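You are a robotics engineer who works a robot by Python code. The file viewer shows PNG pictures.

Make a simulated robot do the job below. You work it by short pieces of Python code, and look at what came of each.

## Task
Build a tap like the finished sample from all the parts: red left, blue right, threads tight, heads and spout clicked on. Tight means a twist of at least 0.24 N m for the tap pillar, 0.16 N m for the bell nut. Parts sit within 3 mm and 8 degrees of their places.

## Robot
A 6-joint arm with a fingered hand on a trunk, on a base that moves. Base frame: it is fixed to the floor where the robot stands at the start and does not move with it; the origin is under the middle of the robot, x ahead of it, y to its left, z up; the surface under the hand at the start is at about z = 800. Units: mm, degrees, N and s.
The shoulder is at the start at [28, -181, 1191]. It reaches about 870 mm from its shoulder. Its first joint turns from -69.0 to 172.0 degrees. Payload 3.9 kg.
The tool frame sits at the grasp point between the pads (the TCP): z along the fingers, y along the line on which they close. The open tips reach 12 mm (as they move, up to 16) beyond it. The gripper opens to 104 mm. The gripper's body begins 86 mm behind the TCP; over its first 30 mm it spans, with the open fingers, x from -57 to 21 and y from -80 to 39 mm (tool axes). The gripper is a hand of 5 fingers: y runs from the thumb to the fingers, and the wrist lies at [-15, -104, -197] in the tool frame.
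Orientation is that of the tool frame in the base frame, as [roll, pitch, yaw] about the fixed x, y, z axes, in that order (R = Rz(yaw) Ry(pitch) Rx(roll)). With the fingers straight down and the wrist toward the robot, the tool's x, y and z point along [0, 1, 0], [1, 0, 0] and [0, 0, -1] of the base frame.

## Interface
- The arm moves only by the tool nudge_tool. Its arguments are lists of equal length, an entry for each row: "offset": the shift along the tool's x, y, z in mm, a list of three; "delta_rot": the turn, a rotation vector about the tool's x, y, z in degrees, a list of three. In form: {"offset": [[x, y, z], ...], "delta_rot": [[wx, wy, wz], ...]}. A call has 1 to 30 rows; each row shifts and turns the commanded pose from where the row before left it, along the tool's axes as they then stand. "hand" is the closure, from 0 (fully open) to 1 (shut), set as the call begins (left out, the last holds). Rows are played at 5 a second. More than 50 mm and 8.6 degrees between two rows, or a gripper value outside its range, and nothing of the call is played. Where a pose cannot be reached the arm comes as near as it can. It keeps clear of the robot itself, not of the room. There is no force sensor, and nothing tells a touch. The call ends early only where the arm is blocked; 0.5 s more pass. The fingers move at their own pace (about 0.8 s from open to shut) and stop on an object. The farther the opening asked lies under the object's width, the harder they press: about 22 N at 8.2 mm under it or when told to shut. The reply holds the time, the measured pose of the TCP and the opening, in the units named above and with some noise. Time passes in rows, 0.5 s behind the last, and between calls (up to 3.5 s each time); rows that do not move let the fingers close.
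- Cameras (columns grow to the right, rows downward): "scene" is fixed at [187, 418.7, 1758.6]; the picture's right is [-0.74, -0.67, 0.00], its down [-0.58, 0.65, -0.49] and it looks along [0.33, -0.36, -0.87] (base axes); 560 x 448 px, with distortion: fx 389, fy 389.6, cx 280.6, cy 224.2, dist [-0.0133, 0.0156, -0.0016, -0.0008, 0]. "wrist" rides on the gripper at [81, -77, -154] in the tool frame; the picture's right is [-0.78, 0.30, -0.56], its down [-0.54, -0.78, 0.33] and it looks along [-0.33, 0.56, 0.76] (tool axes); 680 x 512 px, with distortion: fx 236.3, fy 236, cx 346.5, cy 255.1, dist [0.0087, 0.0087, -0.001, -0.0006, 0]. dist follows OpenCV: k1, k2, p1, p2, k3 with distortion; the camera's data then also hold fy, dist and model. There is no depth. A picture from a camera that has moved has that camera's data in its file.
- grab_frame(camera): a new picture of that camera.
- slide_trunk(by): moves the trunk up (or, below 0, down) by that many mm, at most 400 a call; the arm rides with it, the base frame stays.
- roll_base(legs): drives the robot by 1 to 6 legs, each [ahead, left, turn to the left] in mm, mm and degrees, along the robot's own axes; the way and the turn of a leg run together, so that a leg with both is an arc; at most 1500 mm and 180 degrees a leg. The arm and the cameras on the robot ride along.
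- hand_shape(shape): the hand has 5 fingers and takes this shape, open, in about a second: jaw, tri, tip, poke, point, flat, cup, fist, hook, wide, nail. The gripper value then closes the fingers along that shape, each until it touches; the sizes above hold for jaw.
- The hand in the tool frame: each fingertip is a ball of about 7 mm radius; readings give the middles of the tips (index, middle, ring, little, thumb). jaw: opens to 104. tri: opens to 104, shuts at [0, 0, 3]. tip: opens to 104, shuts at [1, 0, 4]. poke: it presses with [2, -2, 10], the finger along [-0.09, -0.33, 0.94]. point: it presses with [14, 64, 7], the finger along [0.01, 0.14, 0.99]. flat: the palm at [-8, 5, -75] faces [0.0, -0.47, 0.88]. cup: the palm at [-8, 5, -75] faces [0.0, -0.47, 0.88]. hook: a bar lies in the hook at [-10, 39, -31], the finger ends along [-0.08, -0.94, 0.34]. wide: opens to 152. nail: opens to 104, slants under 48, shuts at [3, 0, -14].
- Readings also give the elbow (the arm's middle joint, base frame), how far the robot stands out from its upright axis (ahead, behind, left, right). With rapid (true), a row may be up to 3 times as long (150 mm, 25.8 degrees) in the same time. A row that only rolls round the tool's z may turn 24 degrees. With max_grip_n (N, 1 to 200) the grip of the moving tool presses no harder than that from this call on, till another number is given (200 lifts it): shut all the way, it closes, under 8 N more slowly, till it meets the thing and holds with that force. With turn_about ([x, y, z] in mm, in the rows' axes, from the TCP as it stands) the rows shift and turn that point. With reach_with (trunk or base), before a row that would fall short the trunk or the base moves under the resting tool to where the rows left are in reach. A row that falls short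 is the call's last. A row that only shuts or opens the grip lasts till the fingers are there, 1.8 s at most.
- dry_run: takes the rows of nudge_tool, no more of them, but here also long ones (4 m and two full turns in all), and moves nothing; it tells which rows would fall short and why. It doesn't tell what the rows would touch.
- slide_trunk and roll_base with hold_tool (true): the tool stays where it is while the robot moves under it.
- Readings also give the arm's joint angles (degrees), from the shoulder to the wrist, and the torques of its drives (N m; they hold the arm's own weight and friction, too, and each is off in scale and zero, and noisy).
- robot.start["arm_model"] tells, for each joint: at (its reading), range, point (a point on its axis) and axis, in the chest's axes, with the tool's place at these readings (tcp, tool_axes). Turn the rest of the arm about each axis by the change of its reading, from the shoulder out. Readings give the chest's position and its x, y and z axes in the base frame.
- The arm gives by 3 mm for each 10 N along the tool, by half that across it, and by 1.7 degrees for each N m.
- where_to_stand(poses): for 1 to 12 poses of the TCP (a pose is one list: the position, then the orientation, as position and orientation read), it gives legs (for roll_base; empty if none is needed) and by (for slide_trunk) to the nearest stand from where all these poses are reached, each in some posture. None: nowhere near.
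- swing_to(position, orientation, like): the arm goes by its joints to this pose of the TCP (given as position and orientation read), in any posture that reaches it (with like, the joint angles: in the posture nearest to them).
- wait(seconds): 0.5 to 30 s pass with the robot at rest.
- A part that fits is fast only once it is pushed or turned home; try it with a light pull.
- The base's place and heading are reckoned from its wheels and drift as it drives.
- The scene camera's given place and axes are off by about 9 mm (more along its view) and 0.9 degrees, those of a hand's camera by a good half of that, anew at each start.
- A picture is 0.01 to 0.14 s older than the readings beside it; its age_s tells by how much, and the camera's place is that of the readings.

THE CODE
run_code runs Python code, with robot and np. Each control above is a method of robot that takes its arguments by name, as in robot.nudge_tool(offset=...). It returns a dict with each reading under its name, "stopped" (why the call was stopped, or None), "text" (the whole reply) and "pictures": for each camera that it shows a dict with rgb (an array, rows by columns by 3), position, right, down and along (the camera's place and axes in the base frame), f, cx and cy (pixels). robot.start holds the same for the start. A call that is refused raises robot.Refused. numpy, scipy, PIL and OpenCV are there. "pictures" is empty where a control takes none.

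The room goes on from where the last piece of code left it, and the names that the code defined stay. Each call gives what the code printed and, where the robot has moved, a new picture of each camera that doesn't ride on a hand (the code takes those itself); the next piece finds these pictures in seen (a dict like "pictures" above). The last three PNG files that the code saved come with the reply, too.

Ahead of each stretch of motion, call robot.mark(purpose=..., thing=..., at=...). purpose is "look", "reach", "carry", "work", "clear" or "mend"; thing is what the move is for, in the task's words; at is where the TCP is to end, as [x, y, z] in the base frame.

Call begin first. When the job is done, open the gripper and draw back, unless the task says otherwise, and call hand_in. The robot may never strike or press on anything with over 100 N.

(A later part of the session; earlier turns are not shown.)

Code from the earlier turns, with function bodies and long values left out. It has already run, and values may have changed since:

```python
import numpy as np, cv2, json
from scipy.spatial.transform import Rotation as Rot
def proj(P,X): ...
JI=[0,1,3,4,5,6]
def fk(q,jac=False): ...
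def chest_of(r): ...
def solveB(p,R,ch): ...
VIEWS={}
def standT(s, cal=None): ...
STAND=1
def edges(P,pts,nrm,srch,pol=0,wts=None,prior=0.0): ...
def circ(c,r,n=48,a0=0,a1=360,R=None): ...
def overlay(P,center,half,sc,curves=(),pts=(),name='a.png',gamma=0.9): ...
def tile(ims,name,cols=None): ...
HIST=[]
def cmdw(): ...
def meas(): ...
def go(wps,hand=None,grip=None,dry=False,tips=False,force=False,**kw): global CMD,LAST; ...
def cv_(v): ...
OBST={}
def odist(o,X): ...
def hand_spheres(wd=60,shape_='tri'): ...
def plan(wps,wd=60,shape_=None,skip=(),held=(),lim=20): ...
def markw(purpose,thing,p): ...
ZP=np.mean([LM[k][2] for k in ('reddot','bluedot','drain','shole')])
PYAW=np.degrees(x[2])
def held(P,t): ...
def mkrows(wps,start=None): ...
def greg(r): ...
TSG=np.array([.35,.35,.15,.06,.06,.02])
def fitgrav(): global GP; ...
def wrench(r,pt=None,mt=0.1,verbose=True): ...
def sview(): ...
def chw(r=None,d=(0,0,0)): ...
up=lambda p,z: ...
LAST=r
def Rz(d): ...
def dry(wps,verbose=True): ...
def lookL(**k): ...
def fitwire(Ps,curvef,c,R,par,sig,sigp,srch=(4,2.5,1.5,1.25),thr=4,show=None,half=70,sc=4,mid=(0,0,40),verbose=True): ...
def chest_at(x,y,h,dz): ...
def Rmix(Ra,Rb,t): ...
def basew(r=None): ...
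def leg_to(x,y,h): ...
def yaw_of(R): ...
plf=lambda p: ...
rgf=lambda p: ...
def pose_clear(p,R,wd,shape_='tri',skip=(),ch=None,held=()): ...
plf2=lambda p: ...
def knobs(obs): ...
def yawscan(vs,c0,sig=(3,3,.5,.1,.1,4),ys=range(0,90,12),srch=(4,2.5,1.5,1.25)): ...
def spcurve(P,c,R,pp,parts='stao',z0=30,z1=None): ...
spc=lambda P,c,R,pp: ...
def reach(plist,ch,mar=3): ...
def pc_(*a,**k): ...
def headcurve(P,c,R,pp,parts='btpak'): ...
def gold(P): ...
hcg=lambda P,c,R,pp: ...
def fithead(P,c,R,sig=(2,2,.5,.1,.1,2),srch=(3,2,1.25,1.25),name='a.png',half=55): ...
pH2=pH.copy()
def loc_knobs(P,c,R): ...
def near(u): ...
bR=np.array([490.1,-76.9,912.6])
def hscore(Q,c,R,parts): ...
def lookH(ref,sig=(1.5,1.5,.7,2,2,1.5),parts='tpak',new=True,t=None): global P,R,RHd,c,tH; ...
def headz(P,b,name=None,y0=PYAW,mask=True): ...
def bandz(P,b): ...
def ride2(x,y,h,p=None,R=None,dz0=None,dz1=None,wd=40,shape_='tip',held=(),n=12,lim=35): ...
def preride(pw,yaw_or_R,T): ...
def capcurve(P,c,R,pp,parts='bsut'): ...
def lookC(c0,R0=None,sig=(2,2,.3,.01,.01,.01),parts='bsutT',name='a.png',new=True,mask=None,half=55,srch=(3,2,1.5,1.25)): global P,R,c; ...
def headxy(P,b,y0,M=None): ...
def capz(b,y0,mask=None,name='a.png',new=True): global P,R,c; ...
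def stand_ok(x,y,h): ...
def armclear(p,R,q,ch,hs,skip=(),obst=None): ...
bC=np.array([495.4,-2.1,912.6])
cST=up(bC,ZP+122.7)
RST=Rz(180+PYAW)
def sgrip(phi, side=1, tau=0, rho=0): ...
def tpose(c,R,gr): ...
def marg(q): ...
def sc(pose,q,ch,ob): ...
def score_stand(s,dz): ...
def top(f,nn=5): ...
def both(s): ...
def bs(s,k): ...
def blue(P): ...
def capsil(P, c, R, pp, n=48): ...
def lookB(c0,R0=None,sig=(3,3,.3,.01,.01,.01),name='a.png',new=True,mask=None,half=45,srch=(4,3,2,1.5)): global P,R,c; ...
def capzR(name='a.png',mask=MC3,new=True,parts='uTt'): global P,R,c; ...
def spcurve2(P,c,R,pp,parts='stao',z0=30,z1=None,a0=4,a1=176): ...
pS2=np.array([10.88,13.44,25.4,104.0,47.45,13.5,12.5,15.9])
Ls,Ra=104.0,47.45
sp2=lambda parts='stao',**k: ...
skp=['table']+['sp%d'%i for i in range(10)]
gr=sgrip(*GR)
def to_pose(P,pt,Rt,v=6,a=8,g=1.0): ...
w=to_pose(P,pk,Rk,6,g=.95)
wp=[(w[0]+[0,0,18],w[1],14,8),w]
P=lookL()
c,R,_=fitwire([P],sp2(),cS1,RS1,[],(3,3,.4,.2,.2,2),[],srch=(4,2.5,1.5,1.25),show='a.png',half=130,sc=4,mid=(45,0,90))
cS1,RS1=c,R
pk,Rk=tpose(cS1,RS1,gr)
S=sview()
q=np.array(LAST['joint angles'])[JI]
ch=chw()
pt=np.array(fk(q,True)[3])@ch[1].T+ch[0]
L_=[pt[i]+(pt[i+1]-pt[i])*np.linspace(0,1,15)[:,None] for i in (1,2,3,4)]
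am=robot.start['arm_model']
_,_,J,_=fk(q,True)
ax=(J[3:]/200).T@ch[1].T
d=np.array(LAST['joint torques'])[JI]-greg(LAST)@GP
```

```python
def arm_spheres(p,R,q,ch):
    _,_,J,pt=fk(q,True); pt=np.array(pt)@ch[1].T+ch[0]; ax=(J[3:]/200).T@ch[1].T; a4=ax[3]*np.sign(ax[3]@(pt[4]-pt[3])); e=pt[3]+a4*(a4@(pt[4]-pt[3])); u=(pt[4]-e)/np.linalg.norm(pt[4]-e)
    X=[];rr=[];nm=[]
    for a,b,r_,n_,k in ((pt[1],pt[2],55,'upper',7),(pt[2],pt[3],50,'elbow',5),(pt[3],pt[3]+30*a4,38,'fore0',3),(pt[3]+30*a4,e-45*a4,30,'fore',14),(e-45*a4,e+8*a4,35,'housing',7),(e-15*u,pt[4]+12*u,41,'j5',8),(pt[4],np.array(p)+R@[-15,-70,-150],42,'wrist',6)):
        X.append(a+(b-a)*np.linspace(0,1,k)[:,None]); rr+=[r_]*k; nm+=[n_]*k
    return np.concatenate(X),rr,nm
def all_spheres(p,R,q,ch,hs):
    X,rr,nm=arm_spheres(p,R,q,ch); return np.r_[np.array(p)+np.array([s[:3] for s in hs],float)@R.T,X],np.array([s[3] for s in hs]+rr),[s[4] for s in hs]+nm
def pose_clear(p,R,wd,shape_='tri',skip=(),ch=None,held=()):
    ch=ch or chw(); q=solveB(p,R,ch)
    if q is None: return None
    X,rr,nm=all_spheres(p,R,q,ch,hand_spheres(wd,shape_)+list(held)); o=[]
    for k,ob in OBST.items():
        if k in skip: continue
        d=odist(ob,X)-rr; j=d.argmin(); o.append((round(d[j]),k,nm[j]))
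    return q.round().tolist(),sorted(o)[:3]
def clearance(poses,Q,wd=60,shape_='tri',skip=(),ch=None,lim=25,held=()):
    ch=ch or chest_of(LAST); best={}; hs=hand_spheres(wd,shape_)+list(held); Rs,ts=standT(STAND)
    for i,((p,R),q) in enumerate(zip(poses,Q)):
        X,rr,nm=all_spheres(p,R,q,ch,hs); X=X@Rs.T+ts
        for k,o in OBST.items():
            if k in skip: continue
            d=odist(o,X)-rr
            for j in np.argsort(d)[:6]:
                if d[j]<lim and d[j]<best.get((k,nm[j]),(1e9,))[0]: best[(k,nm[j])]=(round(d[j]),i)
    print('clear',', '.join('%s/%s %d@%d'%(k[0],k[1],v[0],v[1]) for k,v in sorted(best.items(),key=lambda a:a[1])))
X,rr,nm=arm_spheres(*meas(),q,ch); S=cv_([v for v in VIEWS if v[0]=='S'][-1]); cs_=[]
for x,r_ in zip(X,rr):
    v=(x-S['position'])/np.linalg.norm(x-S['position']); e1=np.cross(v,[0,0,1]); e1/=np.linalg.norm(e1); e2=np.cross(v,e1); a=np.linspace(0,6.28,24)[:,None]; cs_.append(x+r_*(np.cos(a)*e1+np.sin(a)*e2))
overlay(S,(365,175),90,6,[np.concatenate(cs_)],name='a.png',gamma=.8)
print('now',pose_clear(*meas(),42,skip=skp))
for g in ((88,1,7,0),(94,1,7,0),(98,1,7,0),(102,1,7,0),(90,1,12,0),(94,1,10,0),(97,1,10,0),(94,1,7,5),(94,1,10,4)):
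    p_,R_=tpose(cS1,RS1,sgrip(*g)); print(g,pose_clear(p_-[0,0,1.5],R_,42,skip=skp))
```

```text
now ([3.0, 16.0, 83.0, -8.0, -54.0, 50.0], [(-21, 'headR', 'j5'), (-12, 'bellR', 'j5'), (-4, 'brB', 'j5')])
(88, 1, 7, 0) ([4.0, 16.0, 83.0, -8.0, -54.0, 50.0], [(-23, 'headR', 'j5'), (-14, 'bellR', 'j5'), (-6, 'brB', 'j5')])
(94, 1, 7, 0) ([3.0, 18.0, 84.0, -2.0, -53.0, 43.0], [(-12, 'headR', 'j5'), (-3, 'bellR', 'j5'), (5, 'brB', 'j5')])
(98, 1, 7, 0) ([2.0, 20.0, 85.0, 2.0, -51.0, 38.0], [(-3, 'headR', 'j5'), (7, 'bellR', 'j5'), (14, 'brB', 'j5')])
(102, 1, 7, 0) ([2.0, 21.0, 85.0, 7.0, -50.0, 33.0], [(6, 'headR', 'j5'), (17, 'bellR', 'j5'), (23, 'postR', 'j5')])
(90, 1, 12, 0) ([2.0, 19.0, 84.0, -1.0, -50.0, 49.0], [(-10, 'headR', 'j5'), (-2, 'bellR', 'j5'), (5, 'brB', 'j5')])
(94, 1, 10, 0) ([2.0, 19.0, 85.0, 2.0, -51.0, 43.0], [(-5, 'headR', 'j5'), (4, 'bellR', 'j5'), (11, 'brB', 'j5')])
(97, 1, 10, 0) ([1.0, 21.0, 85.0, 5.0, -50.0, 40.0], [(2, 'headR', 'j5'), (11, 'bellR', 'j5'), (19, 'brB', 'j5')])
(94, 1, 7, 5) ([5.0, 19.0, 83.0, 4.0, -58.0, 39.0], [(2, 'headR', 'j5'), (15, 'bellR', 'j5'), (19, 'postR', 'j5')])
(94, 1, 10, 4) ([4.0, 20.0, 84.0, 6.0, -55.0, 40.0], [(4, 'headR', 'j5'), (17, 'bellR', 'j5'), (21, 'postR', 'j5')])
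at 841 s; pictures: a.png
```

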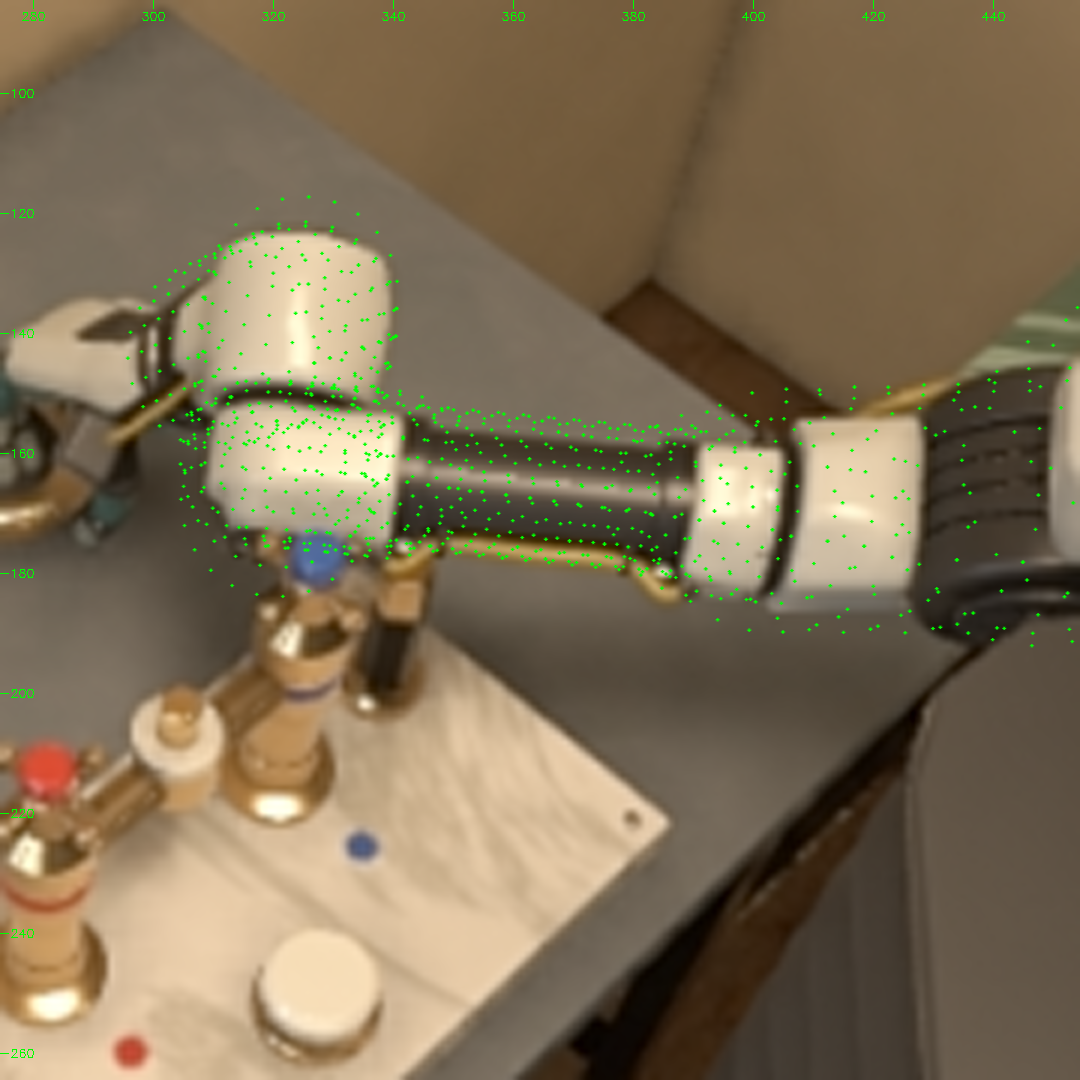

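```python
GR=(94,1,9,3); gr=sgrip(*GR); pl,Rl=tpose(cST,RST,gr); out=[]
for h in (0,6,12,18):
  for y in (120,160,200,240):
    for x in (-70,-40,-10,20):
        ok,Q=reach([(pl+[0,0,d],Rl) for d in (0,45,-12)],chest_at(x,y,h,78),3)
        if ok.all(): out.append((min(marg(q_) for q_ in Q),(x,y,h),Q[0].round().astype(int).tolist(),Q[1].round().astype(int).tolist()))
for o in sorted(out,key=lambda a:-a[0])[:10]: print(round(o[0]),*o[1:])
P=cv_('W255'); pk,Rk=tpose(cS1,RS1,gr); w=to_pose(P,pk+[0,0,0.3],Rk,3,2.5); Q=plan([w],42,'tri',skip=skp,lim=15); print(w[0]-cmdw()[0])
```

```text
40 (-40, 240, 6) [7, 59, 101, 109, -73, 116] [9, 64, 104, 113, -72, 120]
39 (-70, 240, 12) [1, 68, 98, 118, -65, 110] [1, 76, 100, 125, -63, 112]
38 (-70, 200, 12) [2, 63, 104, 110, -64, 118] [4, 70, 106, 115, -63, 121]
35 (-10, 240, 6) [-3, 69, 107, 118, -63, 112] [-3, 78, 109, 126, -59, 113]
34 (-40, 200, 6) [7, 53, 107, 102, -74, 122] [10, 58, 110, 106, -73, 127]
34 (-10, 240, 0) [11, 50, 104, 102, -81, 118] [14, 54, 107, 106, -81, 123]
33 (-70, 200, 6) [15, 46, 100, 96, -81, 121] [18, 49, 103, 99, -82, 127]
33 (-70, 240, 6) [15, 51, 95, 102, -81, 116] [18, 54, 98, 105, -82, 121]
32 (-70, 160, 12) [4, 56, 109, 101, -67, 126] [7, 61, 112, 105, -66, 130]
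32 (-70, 160, 6) [15, 39, 105, 89, -82, 126] [19, 43, 108, 92, -83, 132]
model q min [  4.  17.  83.  -4. -55.  41.] max [  4.  19.  83.   4. -54.  47.] bad []
clear headR/j5 -15@0, bellR/j5 -6@0, headR/housing 0@0, brB/j5 2@0, postR/j5 2@0, stemR/j5 8@0, cartR/j5 9@0, bellR/housing 11@0
3 rows
[-0.89 -3.57 -0.06]
at 841 s; pictures: none, as the robot has not moved
```

```python
markw('mend','spout',pk)
go([w],tips=True); wrench(LAST)
P=lookL(); c,R,_=fitwire([P],sp2(),cS1,RS1,[],(3,3,.4,.2,.2,2),[],srch=(4,2.5,1.5,1.25),show='a.png',half=130,sc=4,mid=(45,0,90)); cS1,RS1=c,R
pk,Rk=tpose(cS1,RS1,gr); print('tool - ideal',P['tw'][0]-pk,'in tool',Rk.T@(P['tw'][0]-pk),P['tw'][0],meas()[0])
S=sview(); overlay(S,(335,185),45,12,[up(bR,ZP+139.5)+headcurve(S,up(bR,ZP+139.5),Rz(PYAW),pH2,'k')[0]@Rz(PYAW).T,circ(up(bR,ZP+178.3),11,20)],name='b.png',gamma=.8);
```

```text
t 842.1 pos [ 684.64 -138.02  815.  ] yaw 90.1 dev [ 1.14 -3.82  3.81] rdev [-0.92 -0.55  0.01] w 41.4 stop None
   q [3.3, 19.9, 0.0, 84.6, 3.5, -55.4, 41.6] tau [9.59, 6.87, 0.25, 5.99, -1.04, 0.74, -0.01]
   tips [[8.4, 27.6, 4.3], [-9.2, 27.6, 4.2], [-24.9, -6.4, -55.0], [-35.8, -7.2, -62.2], [0.2, -27.8, 3.4]]
   F [ 1.2  0.2 -1.6] M [ 0.   -0.01  0.  ] sd Mz 0.06 dtau [-0.22 -0.06 -0.4   0.04  0.06 -0.  ]
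W256
loc W256 [-1.58 -0.03 -0.76 -0.04 -0.14 -0.06]  rms 0.16 inl 41/46 ['esN', 'esR']
wire c [838.28 -95.12 814.55] z [-1.    0.06 -0.03] x [-0.06 -1.    0.01] drot [ 0.01 -0.04 -0.02] par [] 
   sd [0.16 0.13 0.19 0.18 0.14 0.1 ] rms 0.13 inl 84/88
tool - ideal [-0.25  1.33 -1.34] in tool [ 1.13 -0.19  1.52] [ 684.03 -135.78  813.48] [ 684.64 -138.02  815.  ]
at 842 s; pictures: scene, a.png, b.png
```

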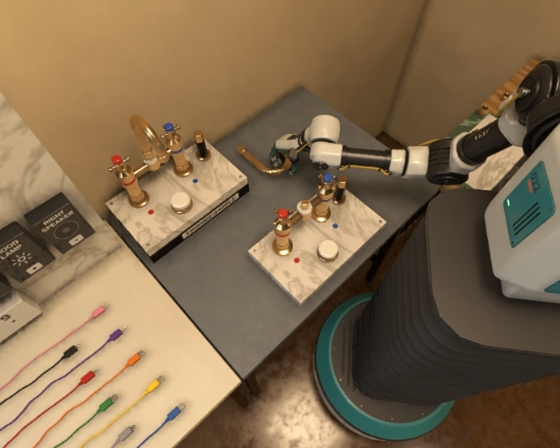

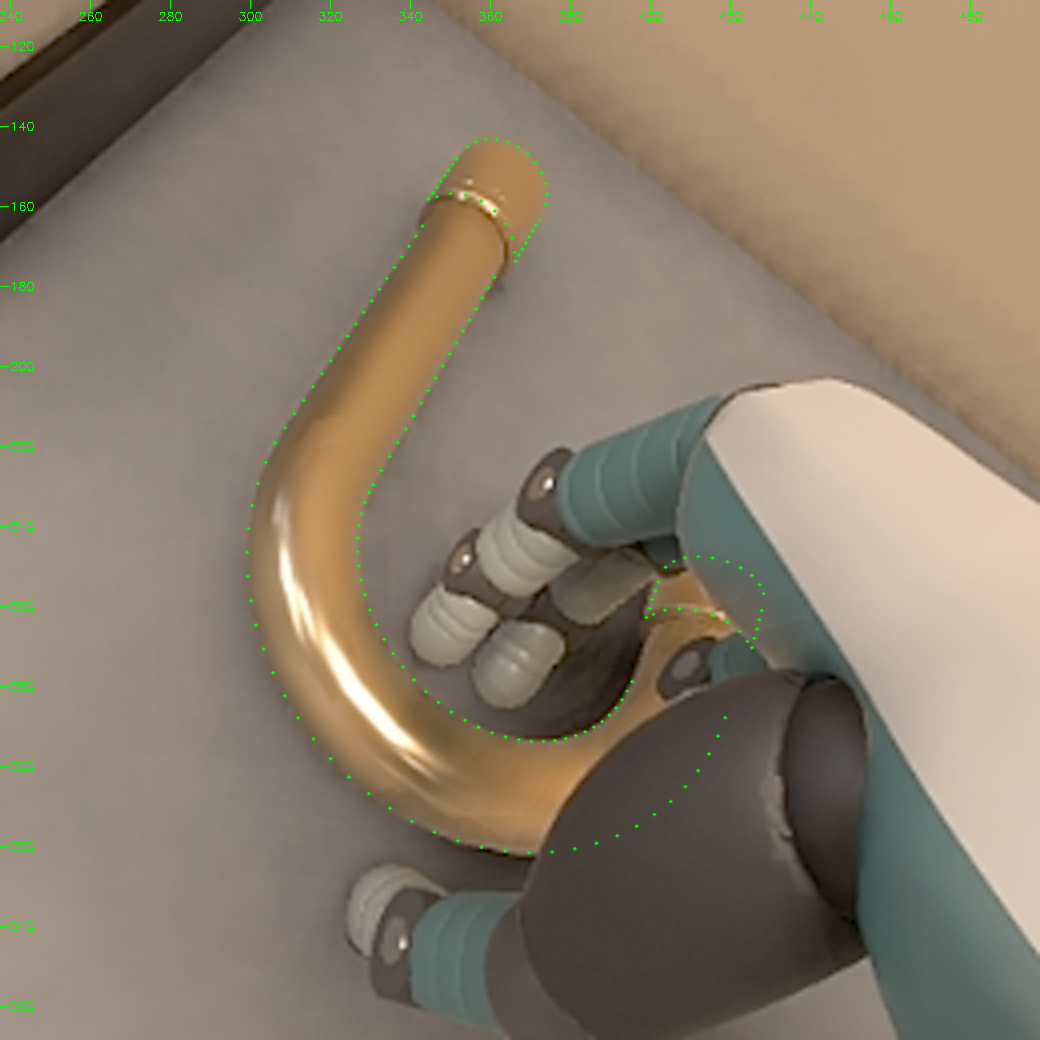

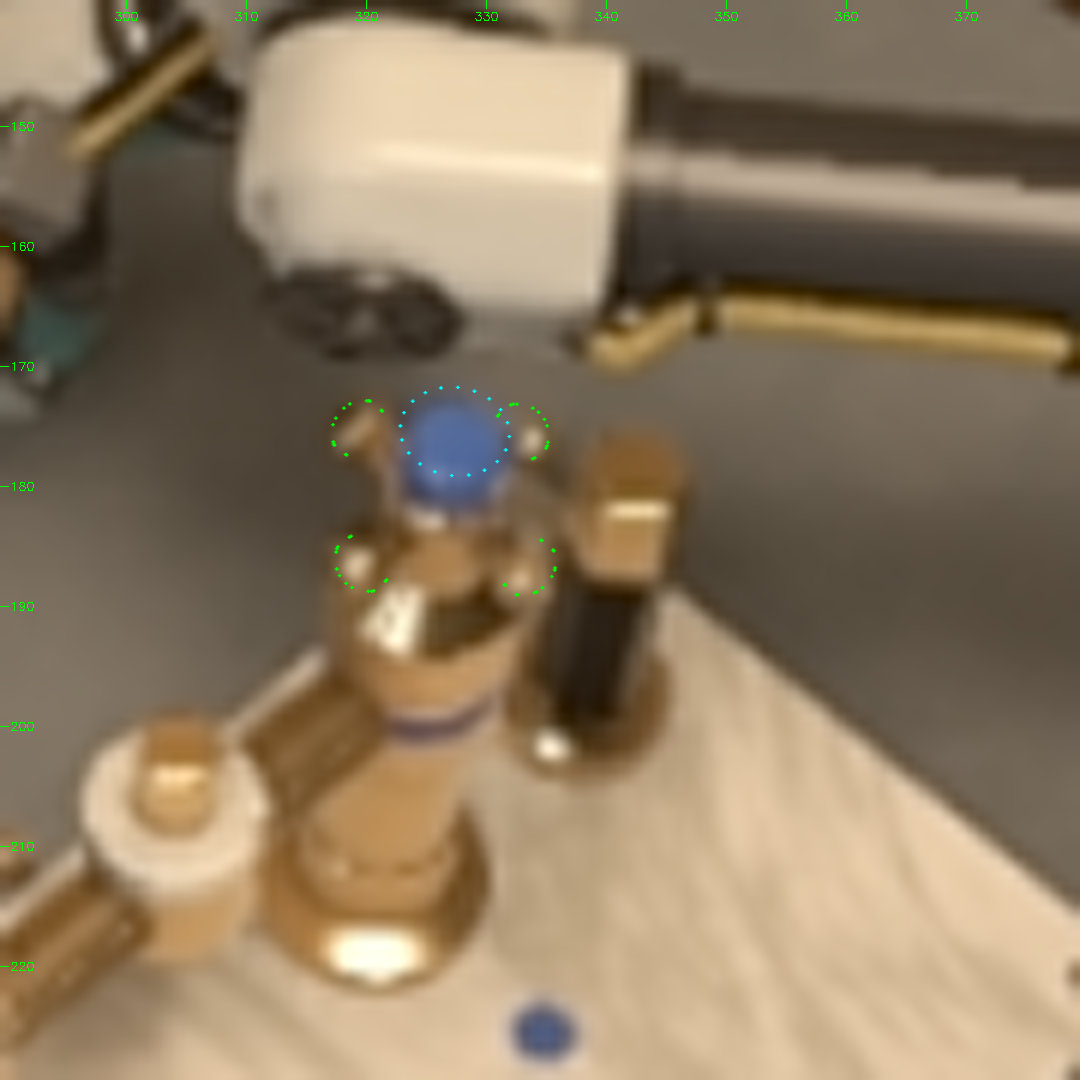

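```python
markw('reach','spout',pk)
go([(None,4)],hand=1,grip=200,tips=True); wrench(LAST)
P=lookL(); c,R,_=fitwire([P],sp2(),cS1,RS1,[],(2,2,.4,.5,.5,2),[],srch=(4,2.5,1.5,1.25),show='a.png',half=130,sc=4,mid=(45,0,90)); cS1,RS1=c,R
tS,RSd=P['tw'][1].T@(c-P['tw'][0]),P['tw'][1].T@R; tS0,RSd0=tS.copy(),RSd.copy(); print(tS,RSd.round(3))
for i in range(10): OBST.pop('sp%d'%i,None)
def spout_spheres(t,Rr):
    pts=[((0,0,z),13.5) for z in (8,18)]+[((0,0,z),11) for z in range(35,104,15)]+[((Ra-Ra*np.cos(a),0,Ls+Ra*np.sin(a)),11) for a in np.radians(np.arange(0,181,20))]+[((2*Ra,0,84),13)]
    return [(*(t+Rr@np.array(p,float)),r,'spout') for p,r in pts]
def ride2(x,y,h,p=None,R=None,wd=40,shape_='tip',held=(),n=24,lim=35):
    x0,y0,h0=basew(); a,l,t=leg_to(x,y,h); ch=chw()
    if p is None: p,R=meas()
    q=solveB(p,R,ch); X,rr,nm=all_spheres(p,R,q,ch,hand_spheres(wd,shape_)+list(held)); Xl=(X-[x0,y0,0])@Rz(h0); pl=Rz(-h0)@(np.array(p)-[x0,y0,0]); best={}
    for s in np.linspace(0,1,n+1):
        th=np.radians(t*s); V=np.eye(2)*s if abs(t)<1e-3 else np.array([[np.sin(th),np.cos(th)-1],[1-np.cos(th),np.sin(th)]])/np.radians(t)
        b=np.array([x0,y0,0])+Rz(h0)@np.r_[V@[a,l],0]; Rb=Rz(h0+t*s); Xw=b+Xl@Rb.T
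        for k,o in OBST.items():
            d=odist(o,Xw)-rr; j=d.argmin()
            if d[j]<lim and d[j]<best.get(k,(1e9,))[0]: best[k]=(round(d[j]),nm[j],round(float(s),1))
        best['leg']=min(best.get('leg',1e9),round(np.hypot(b[0]-379,b[1]-345)-294))
        T_=b+np.array([(153,75,0),(153,-75,0),(141,-119,0),(112,-148,0),(141,119,0)])@Rb.T; best['torso']=min(best.get('torso',1e9),round((318+.0635*T_[:,1]-T_[:,0]).min()))
    print('ride end',(b+Rb@pl).round(),best,[a,l,t])
S2=(-30,235,6); hS=spout_spheres(tS,RSd)
Rt_=RST@RSd.T; pt_=up(bC,1015)+[12,0,0]-Rt_@tS; p1,R1=preride(pt_,Rt_,S2); print(p1,R1.round(2),solveB(p1,R1,chw()))
ride2(*S2,p=p1,R=R1,wd=22,shape_='tri',held=hS,lim=50)
```

```text
t 844.2 pos [ 684.84 -137.92  814.8 ] yaw 90.6 dev [ 1.34 -3.72  3.61] rdev [-0.82 -0.55  0.51] w 19.0 stop None
   q [3.3, 20.0, 0.0, 84.6, 4.1, -55.2, 41.0] tau [9.82, 7.57, 0.29, 6.72, -1.28, 0.81, -0.04]
   tips [[7.9, 15.7, 4.4], [-7.9, 15.4, 3.5], [-24.9, -7.3, -63.2], [-36.5, -7.0, -67.6], [0.5, -17.2, 2.0]]
   F [ 0.3 -0.6  1. ] M [ 0.01 -0.03  0.04] sd Mz 0.06 dtau [ 0.01  0.62  0.33 -0.21  0.13 -0.03]
W257
loc W257 [-1.17 -0.39 -0.71 -0.06 -0.12  0.  ]  rms 0.17 inl 32/36 ['esR']
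wire c [838.11 -96.08 814.79] z [-1.    0.07 -0.03] x [-0.07 -1.    0.01] drot [-0.04  0.03 -0.21] par [] 
   sd [0.22 0.14 0.26 0.34 0.22 0.11] rms 0.15 inl 67/70
[ 38.31 153.14  -0.02] [[-0.99  0.15  0.07]
 [-0.08 -0.06 -0.99]
 [-0.15 -0.99  0.07]]
[ 621.91  -52.95 1164.72] [[ 0.95  0.05 -0.3 ]
 [ 0.29  0.09  0.95]
 [ 0.07 -1.    0.07]] [ 10.37  67.83 105.07 117.13 -71.   119.54]
ride end [ 457.   -1. 1165.] {'leg': 130, 'torso': 46, 'headR': (42, 'spout', 1.0), 'brC': (37, 'spout', 1.0), 'headL': (41, 'spout', 1.0)} [11.3, 346.1, -29.68]
at 844 s; pictures: scene, a.png
```

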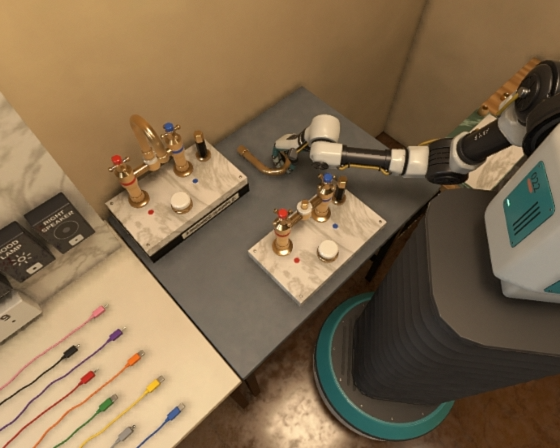

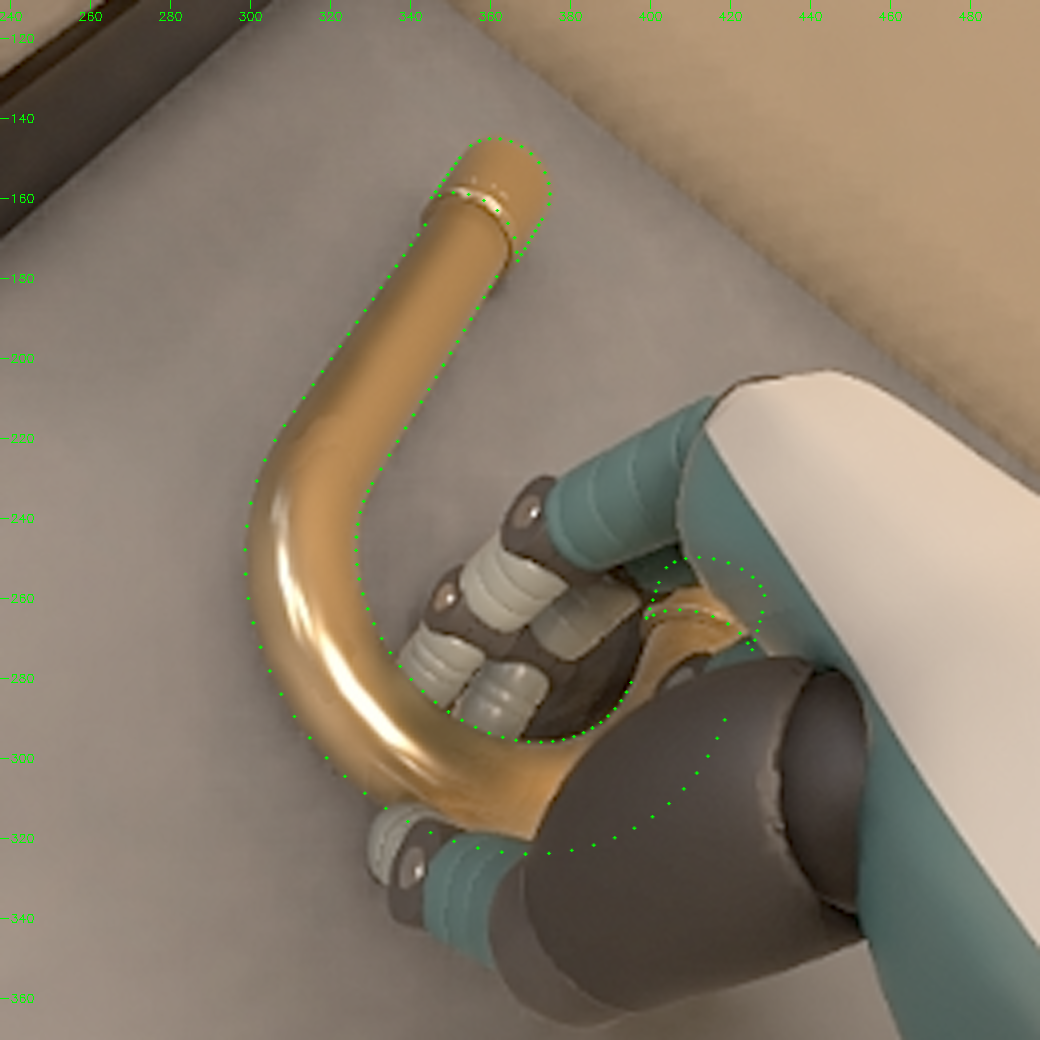

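```python
p,Rc=cmdw(); pA=p+[2,-2,22]
def sp_path(pA,RA,p1,R1):
    return [(pA+(p1-pA)*np.array([s**1.6,s**1.3,s**.9]),Rmix(RA,R1,s),34,8) for s in (.25,.5,.75,1)]
wp=[(pA,Rc,6,8)]+sp_path(pA,Rc,p1,R1)
Q=plan(wp,22,'tri',held=hS,lim=30); dry(wp); print(np.round(Q)[3::2].astype(int).tolist())
off,rot,poses=mkrows(wp); Rs,ts=standT(STAND); print([(Rs@(p_+R_@tS)+ts).round().astype(int).tolist() for p_,R_ in poses[3::2]])
```

```text
model q min [  3.  20.  84.   5. -92.  41.] max [ 16.  68. 105. 117. -56. 120.] bad []
clear headR/j5 0@0, table/spout 3@0, bellR/j5 13@0, headR/housing 16@0, postR/j5 17@0, brB/j5 23@0, stemR/j5 23@0, cartR/j5 30@0
20 rows
20 every row is in reach
[[3, 22, 87, 6, -58, 42], [6, 27, 94, 20, -72, 49], [10, 34, 97, 34, -83, 59], [13, 40, 98, 48, -89, 70], [15, 45, 99, 63, -91, 81], [16, 50, 99, 77, -91, 92], [16, 55, 100, 91, -88, 102], [14, 61, 102, 104, -81, 112], [10, 68, 105, 117, -71, 120]]
[[839, -97, 833], [836, -105, 858], [829, -109, 882], [813, -107, 899], [792, -101, 918], [765, -90, 937], [735, -74, 959], [700, -53, 984], [666, -29, 1015]]
at 844 s; pictures: scene
```

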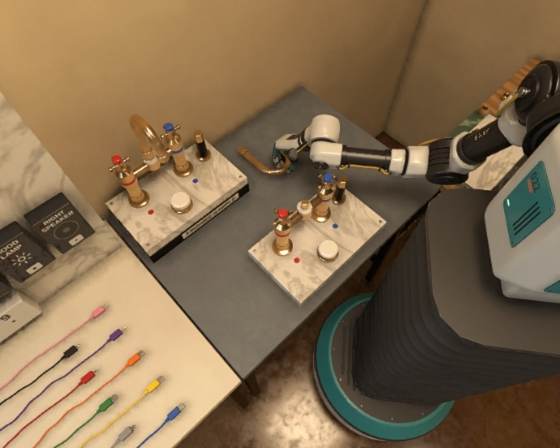

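```python
def lookS(name='a.png',new=True,parts='stao',sig=(2,2,2,4,4,4),srch=(6,4,2.5,1.5,1.25),starts=(0,),half=130,**k):
    global P,c,R,tS,RSd
    if new: P=lookL(**k)
    g=np.array([Ra+3.3,0,Ls+Ra]); out=[]
    for da in starts:
        R0=P['tw'][1]@RSd; c0=held(P,tS); R_=R0@Rot.from_euler('x',da,degrees=True).as_matrix(); c_=c0+R0@g-R_@g
        # fit about the grip point
        f=lambda P,c,R,pp:(lambda X,T:(X-g,T))(*spcurve2(P,c-R@g,R,pS2,parts))
        cg,Rg,_=fitwire([P],f,c_+R_@g,R_,[],sig,[],srch=srch,verbose=len(starts)==1); c_=cg-Rg@g
        X,T=spcurve2(P,c_,Rg,pS2,parts); uv=proj(P,c_+X@Rg.T); tg=proj(P,c_+(X+.1*T)@Rg.T)-uv; nr=np.c_[tg[:,1],-tg[:,0]]; nr/=np.linalg.norm(nr,axis=1)[:,None]
        e,st=edges(P,np.clip(uv,-20,700),nr,1.25,prior=.5); out.append((((st>4)&(np.abs(((e-uv)*nr).sum(1))<.5)).sum(),c_,Rg))
    s,c,R=max(out,key=lambda o:o[0]); tS,RSd=P['tw'][1].T@(c-P['tw'][0]),P['tw'][1].T@R
    rv=np.degrees(Rot.from_matrix(RSd0.T@RSd).as_rotvec()); print('score',[int(o[0]) for o in out],'socket',c,'z',R[:,2].round(3),'turn in hand',rv.round(1),'grip pt',(tS+RSd@g).round(1))
    if name: overlay(P,c+R@[45,0,80],half,4,[c+spcurve2(P,c,R,pS2)[0]@R.T],name=name,gamma=.7)
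    return rv,s
markw('carry','spout',pl)
go([(pA,Rc,6,8)],tips=True); wrench(LAST,mt=.5)
rv,s=lookS(starts=(0,-3,-6,-9,3))
if np.linalg.norm(rv)<4.5 and s>50:
    go(sp_path(pA,Rc,p1,R1),tips=True); wrench(LAST,mt=.5); lookS('b.png',starts=(0,-3,-6,-10,-15,3))
```

```text
t 845.5 pos [ 685.91 -140.04  838.  ] yaw 90.5 dev [ 0.41 -3.84  4.81] rdev [-0.82 -0.36  0.44] w 18.7 stop None
   q [2.9, 21.6, 0.0, 88.9, 5.5, -59.3, 41.5] tau [10.64, 8.3, 0.32, 7.04, -1.3, 0.98, -0.04]
   tips [[7.8, 15.3, 3.8], [-7.9, 15.4, 3.5], [-24.1, -3.8, -65.8], [-36.9, -6.2, -71.2], [0.0, -15.5, 1.3]]
   F [ 0.8 -1.2  1.9] M [0.22 0.03 0.19] sd Mz 0.14 dtau [ 0.89  1.09  0.68 -0.22  0.3  -0.03]
W258
loc W258 [-2.39  0.2  -1.54  0.07 -0.22 -0.13]  rms 0.31 inl 35/47 ['esN', 'esR']
score [43, 96, 90, 90, 45] socket [836.92 -96.78 816.94] z [-1.    0.05  0.08] turn in hand [-5.9  0.8  3.9] grip pt [-1.3 -0.7  2.7]
at 846 s; pictures: scene, a.png
```

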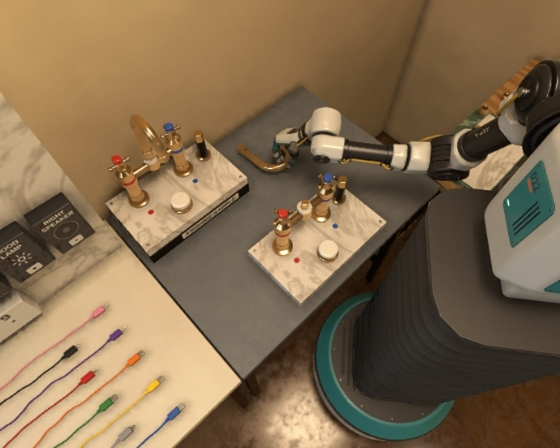

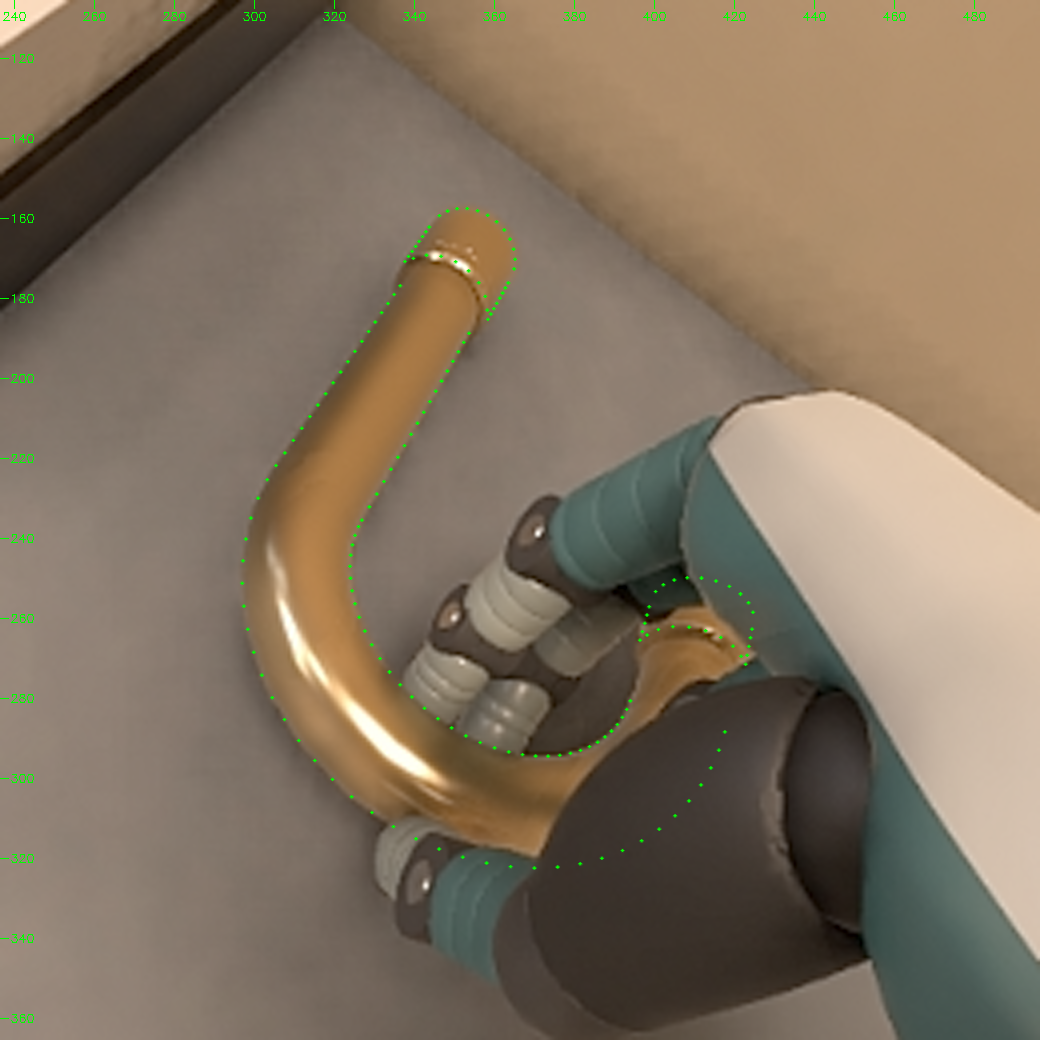

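```python
rv,s=lookS(starts=(0,-2)); wrench(LAST,mt=.5); print(LAST['time_s'])
pm,Rm=P['tw']; pc,Rc=cmdw(); dv=pc-pm; dR=Rm.T@Rc; cs0=c.copy()
def stand_path():
    wp=[]
    for s,xy,mg in ((.17,(822,-96),2),(.33,(800,-92),4),(.5,(775,-86),7),(.67,(748,-77),14),(.83,(720,-66),40),(1,(690,-48),105)):
        R_=Rmix(Rm,R1,s); t_=tS+(tS0-tS)*s**2*.6; zs=(R_@RSd)[:,2]; ce=np.sqrt(1-zs[2]**2); cz=801.5+13.4*ce+mg
        wp.append((np.r_[xy,cz]-R_@t_+dv,R_@dR,30,7.5))
    return wp+[(p1,R1,32,8)]
wp=stand_path(); hS=spout_spheres(tS,RSd)
Q=plan(wp,22,'tri',held=hS,lim=30); dry(wp); print(np.round(Q)[1::2].astype(int).tolist()); print([w[0].round().astype(int).tolist() for w in wp])
```

```text
W259
loc W259 [-1.12 -0.94 -0.98  0.13 -0.13 -0.05]  rms 0.44 inl 15/25 ['esR']
score [89, 93] socket [838.84 -97.71 818.  ] z [-1.    0.05  0.08] turn in hand [-6.   0.8  3.8] grip pt [-1.3 -0.7  2.6]
   F [ 0.8 -1.2  1.9] M [0.22 0.03 0.19] sd Mz 0.14 dtau [ 0.89  1.09  0.68 -0.22  0.3  -0.03]
845.5
model q min [  5.  23.  86.  11. -85.  44.] max [ 13.  68. 105. 117. -63. 120.] bad []
clear table/spout 2@2, headR/j5 19@0, postR/j5 27@0, sample/spout 29@15
22 rows
22 every row is in reach
[[6, 24, 90, 16, -68, 47], [8, 27, 91, 26, -75, 54], [9, 30, 92, 36, -81, 62], [11, 34, 91, 48, -84, 69], [12, 37, 89, 59, -85, 76], [13, 40, 87, 71, -85, 82], [13, 44, 86, 82, -84, 89], [12, 48, 87, 94, -82, 97], [10, 54, 89, 108, -78, 106], [9, 61, 98, 113, -74, 113], [10, 68, 105, 117, -71, 120]]
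[[672, -118, 861], [661, -104, 890], [654, -94, 917], [651, -86, 944], [649, -82, 981], [648, -76, 1054], [622, -53, 1165]]
at 846 s; pictures: scene, a.png
```

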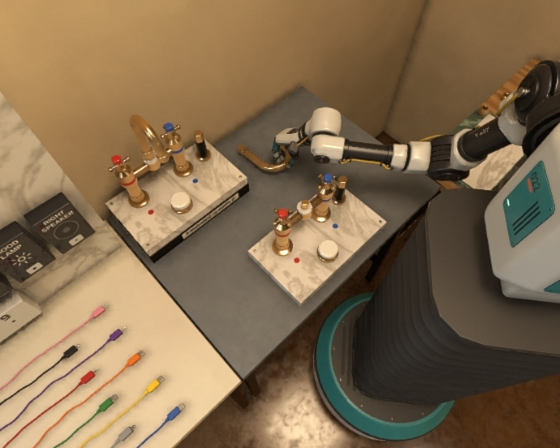

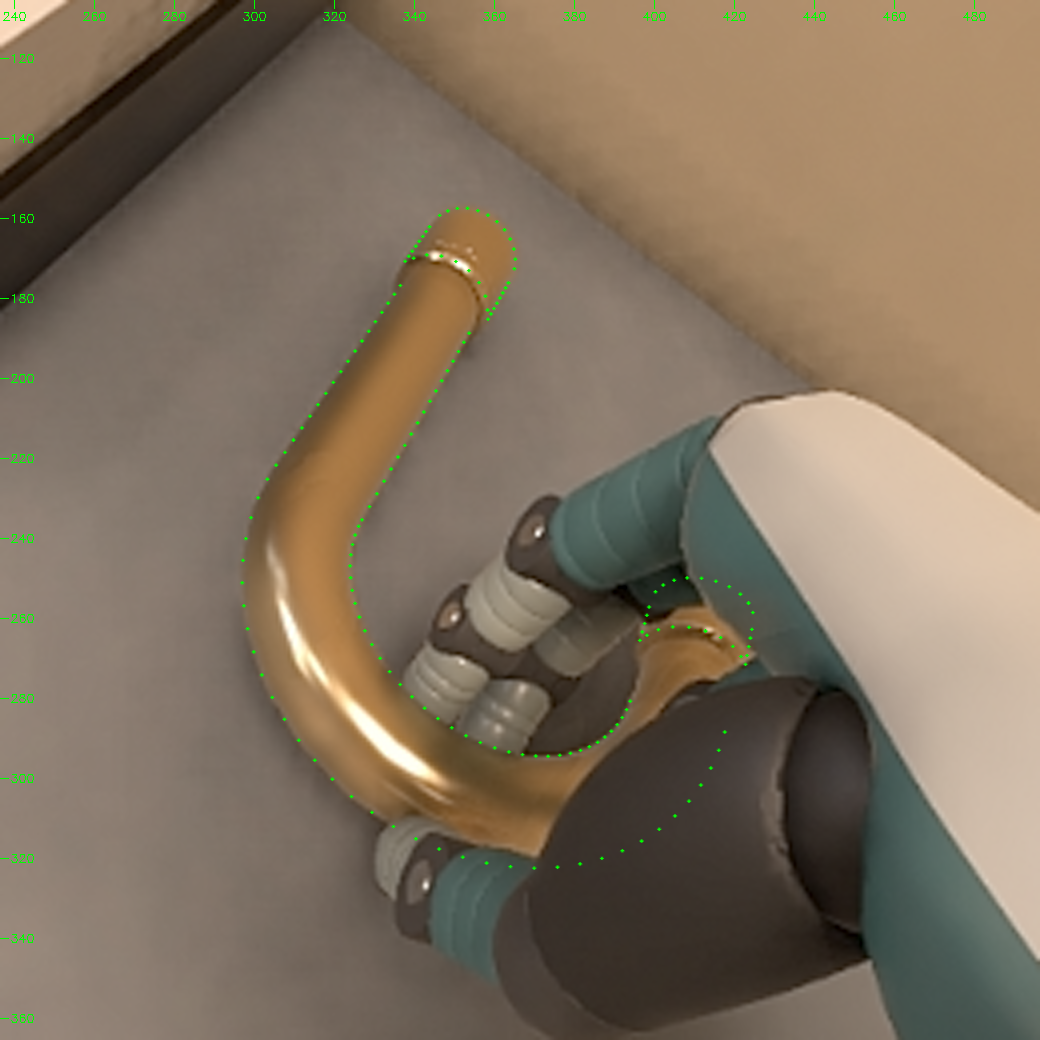

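```python
wp=stand_path()[:-1]
wp=[(w[0]+[0,0,d],*w[1:]) for w,d in zip(wp,(3,4,5,5,3,0))]
go(wp,tips=True); wrench(LAST,mt=.5)
rv,s=lookS(starts=(0,3,6,-3,-6)); print(yaw_of(R)-180)
```

```text
t 849.6 pos [ 647.21  -76.81 1056.6 ] yaw 16.6 dev [-0.9  -0.43  2.77] rdev [-0.68 -0.49  0.28] w 18.8 stop None
   q [9.3, 55.3, 0.0, 92.0, 107.2, -77.0, 107.7] tau [11.28, 13.39, 0.27, 3.93, 0.73, 0.51, -0.14]
   tips [[7.8, 15.3, 3.8], [-10.0, 15.0, 3.8], [-24.1, -3.8, -65.8], [-36.9, -6.2, -71.2], [-1.3, -15.8, 1.9]]
   F [ 0.7 -1.   2.2] M [0.24 0.11 0.27] sd Mz 0.51 dtau [ 1.07  0.4   0.29  0.43  0.1  -0.12]
W260
loc W260 [-0.01  1.05  2.14 -0.15 -0.13 -0.03]  rms 0.22 inl 168/185 ['smp_red', 'smp_blue', 'eF', 'eR', 'eL', 'sFR', 'smp_sNR', 'smp_sNL', 'esN', 'esR']
score [77, 81, 73, 75, 51] socket [683.98 -34.28 909.4 ] z [ 0.02 -0.08  1.  ] turn in hand [-4.7  1.7  7.1] grip pt [-2.  -1.2  1.6]
32.24791852916627
at 850 s; pictures: scene, a.png
```

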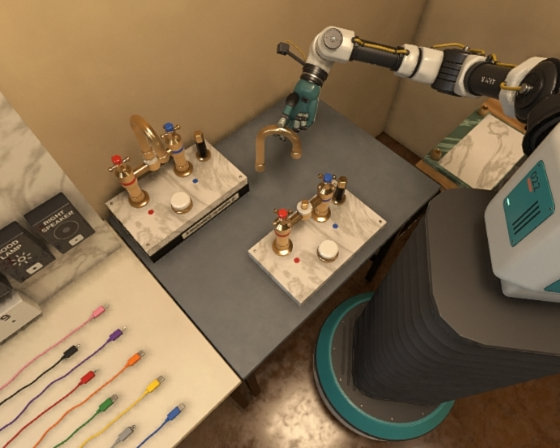

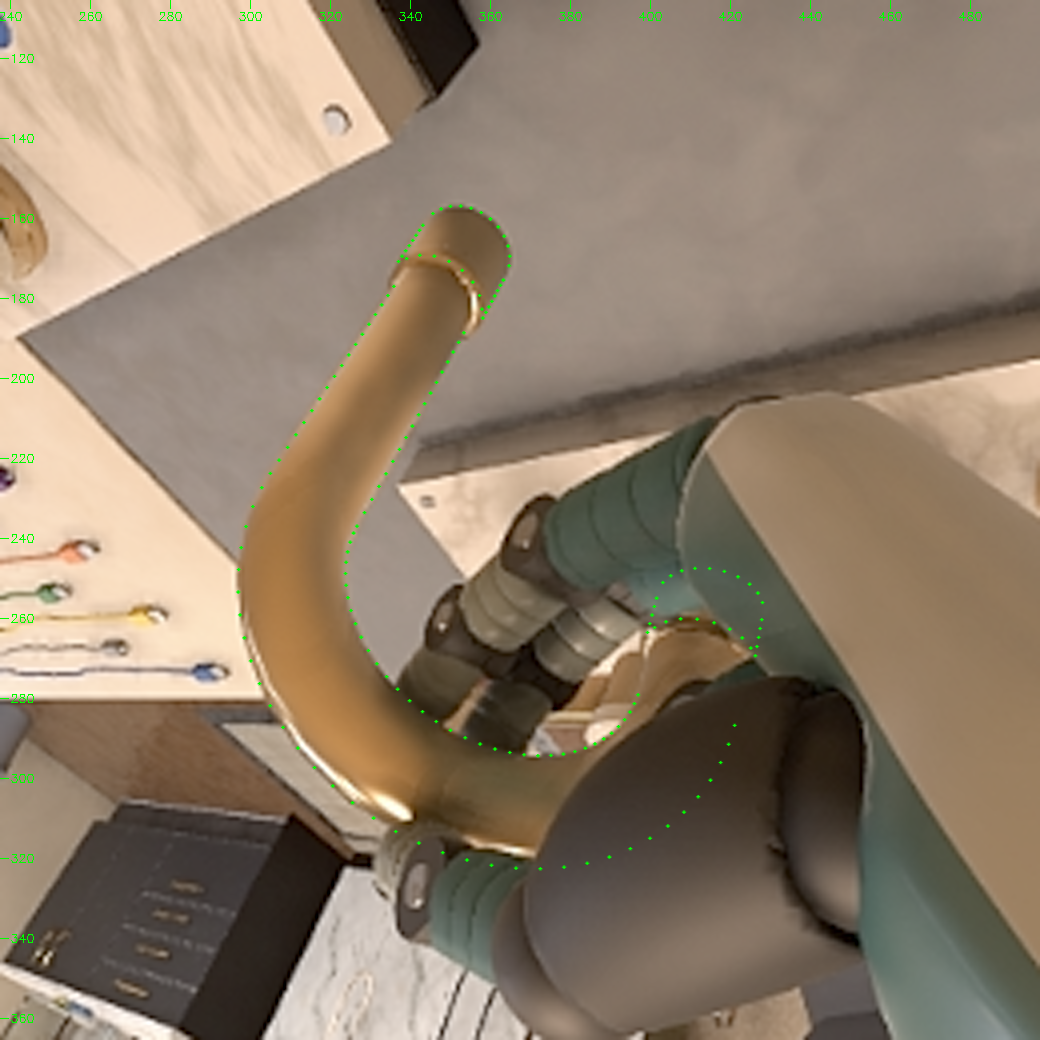

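```python
def lookS2(new=True,sig=(3,3,3,3,3,5),srch=(4,2.5,1.5,1.25),parts='stao',name='a.png',half=110,**k):
    global P,S,c,R,tS,RSd
    if new: P=lookL(**k); S=sview()
    g=np.array([Ra+3.3,0,Ls+Ra]); R0=P['tw'][1]@RSd; c0=held(P,tS)
    f=lambda P,c,R,pp:(lambda X,T:(X-g,T))(*spcurve2(P,c-R@g,R,pS2,parts))
    cg,R,_=fitwire([P,S],f,c0+R0@g,R0,[],sig,[],srch=srch); c=cg-R@g; tS,RSd=P['tw'][1].T@(c-P['tw'][0]),P['tw'][1].T@R
    rv=np.degrees(Rot.from_matrix(RSd0.T@RSd).as_rotvec()); print('socket',c,'z',R[:,2].round(3),'yaw %.1f'%(yaw_of(R)-180),'turn in hand',rv.round(1),'grip pt',(tS+RSd@g).round(1))
    if name: tile([overlay(P,c+R@[45,0,80],110,4,[c+spcurve2(P,c,R,pS2)[0]@R.T],name=None,gamma=.7),overlay(S,c+R@[45,0,70],44,10,[c+spcurve2(S,c,R,pS2)[0]@R.T],name=None,gamma=.7)],name,2)
S=sview(); lookS2(new=False)
hS=spout_spheres(tS,RSd); Rt_=RST@RSd.T; pt_=up(bC,1012)+[14,0,0]-Rt_@tS; p1,R1=preride(pt_,Rt_,S2); 
wp=[(p1+[1,0,-2],R1,32,6)]; plan(wp,22,'tri',held=hS,lim=40); dry(wp); ride2(*S2,p=p1,R=R1,wd=22,shape_='tri',held=hS,lim=50)
ch=chest_at(*S2,78); print([solveB(up(bC,z)-Rt_@tS,Rt_,ch).round().tolist() for z in (1012,975,940)])
```

```text
wire c [ 643.9   -72.82 1058.55] z [ 0.02 -0.07  1.  ] x [-0.83 -0.55 -0.03] drot [-0.43 -0.41  1.27] par [] 
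   sd [0.21 0.21 0.13 0.14 0.15 0.44] rms 0.28 inl 147/163
socket [683.8  -34.05 908.83] z [ 0.02 -0.07  1.  ] yaw 33.5 turn in hand [-4.1  1.8  8.4] grip pt [-2.3 -0.6  2.1]
model q min [  4.  59.  97. 109. -73. 113.] max [  8.  75. 113. 112. -59. 131.] bad []
clear 
4 rows
4 every row is in reach
ride end [ 460.   -2. 1163.] {'leg': 130, 'torso': 46, 'headR': (41, 'spout', 1.0), 'brC': (34, 'spout', 1.0), 'headL': (40, 'spout', 1.0)} [11.3, 346.1, -29.68]
[[-1.0, 78.0, 115.0, 114.0, -55.0, 130.0], [-2.0, 71.0, 114.0, 108.0, -57.0, 129.0], [-3.0, 64.0, 112.0, 103.0, -60.0, 127.0]]
at 850 s; pictures: scene, a.png
```

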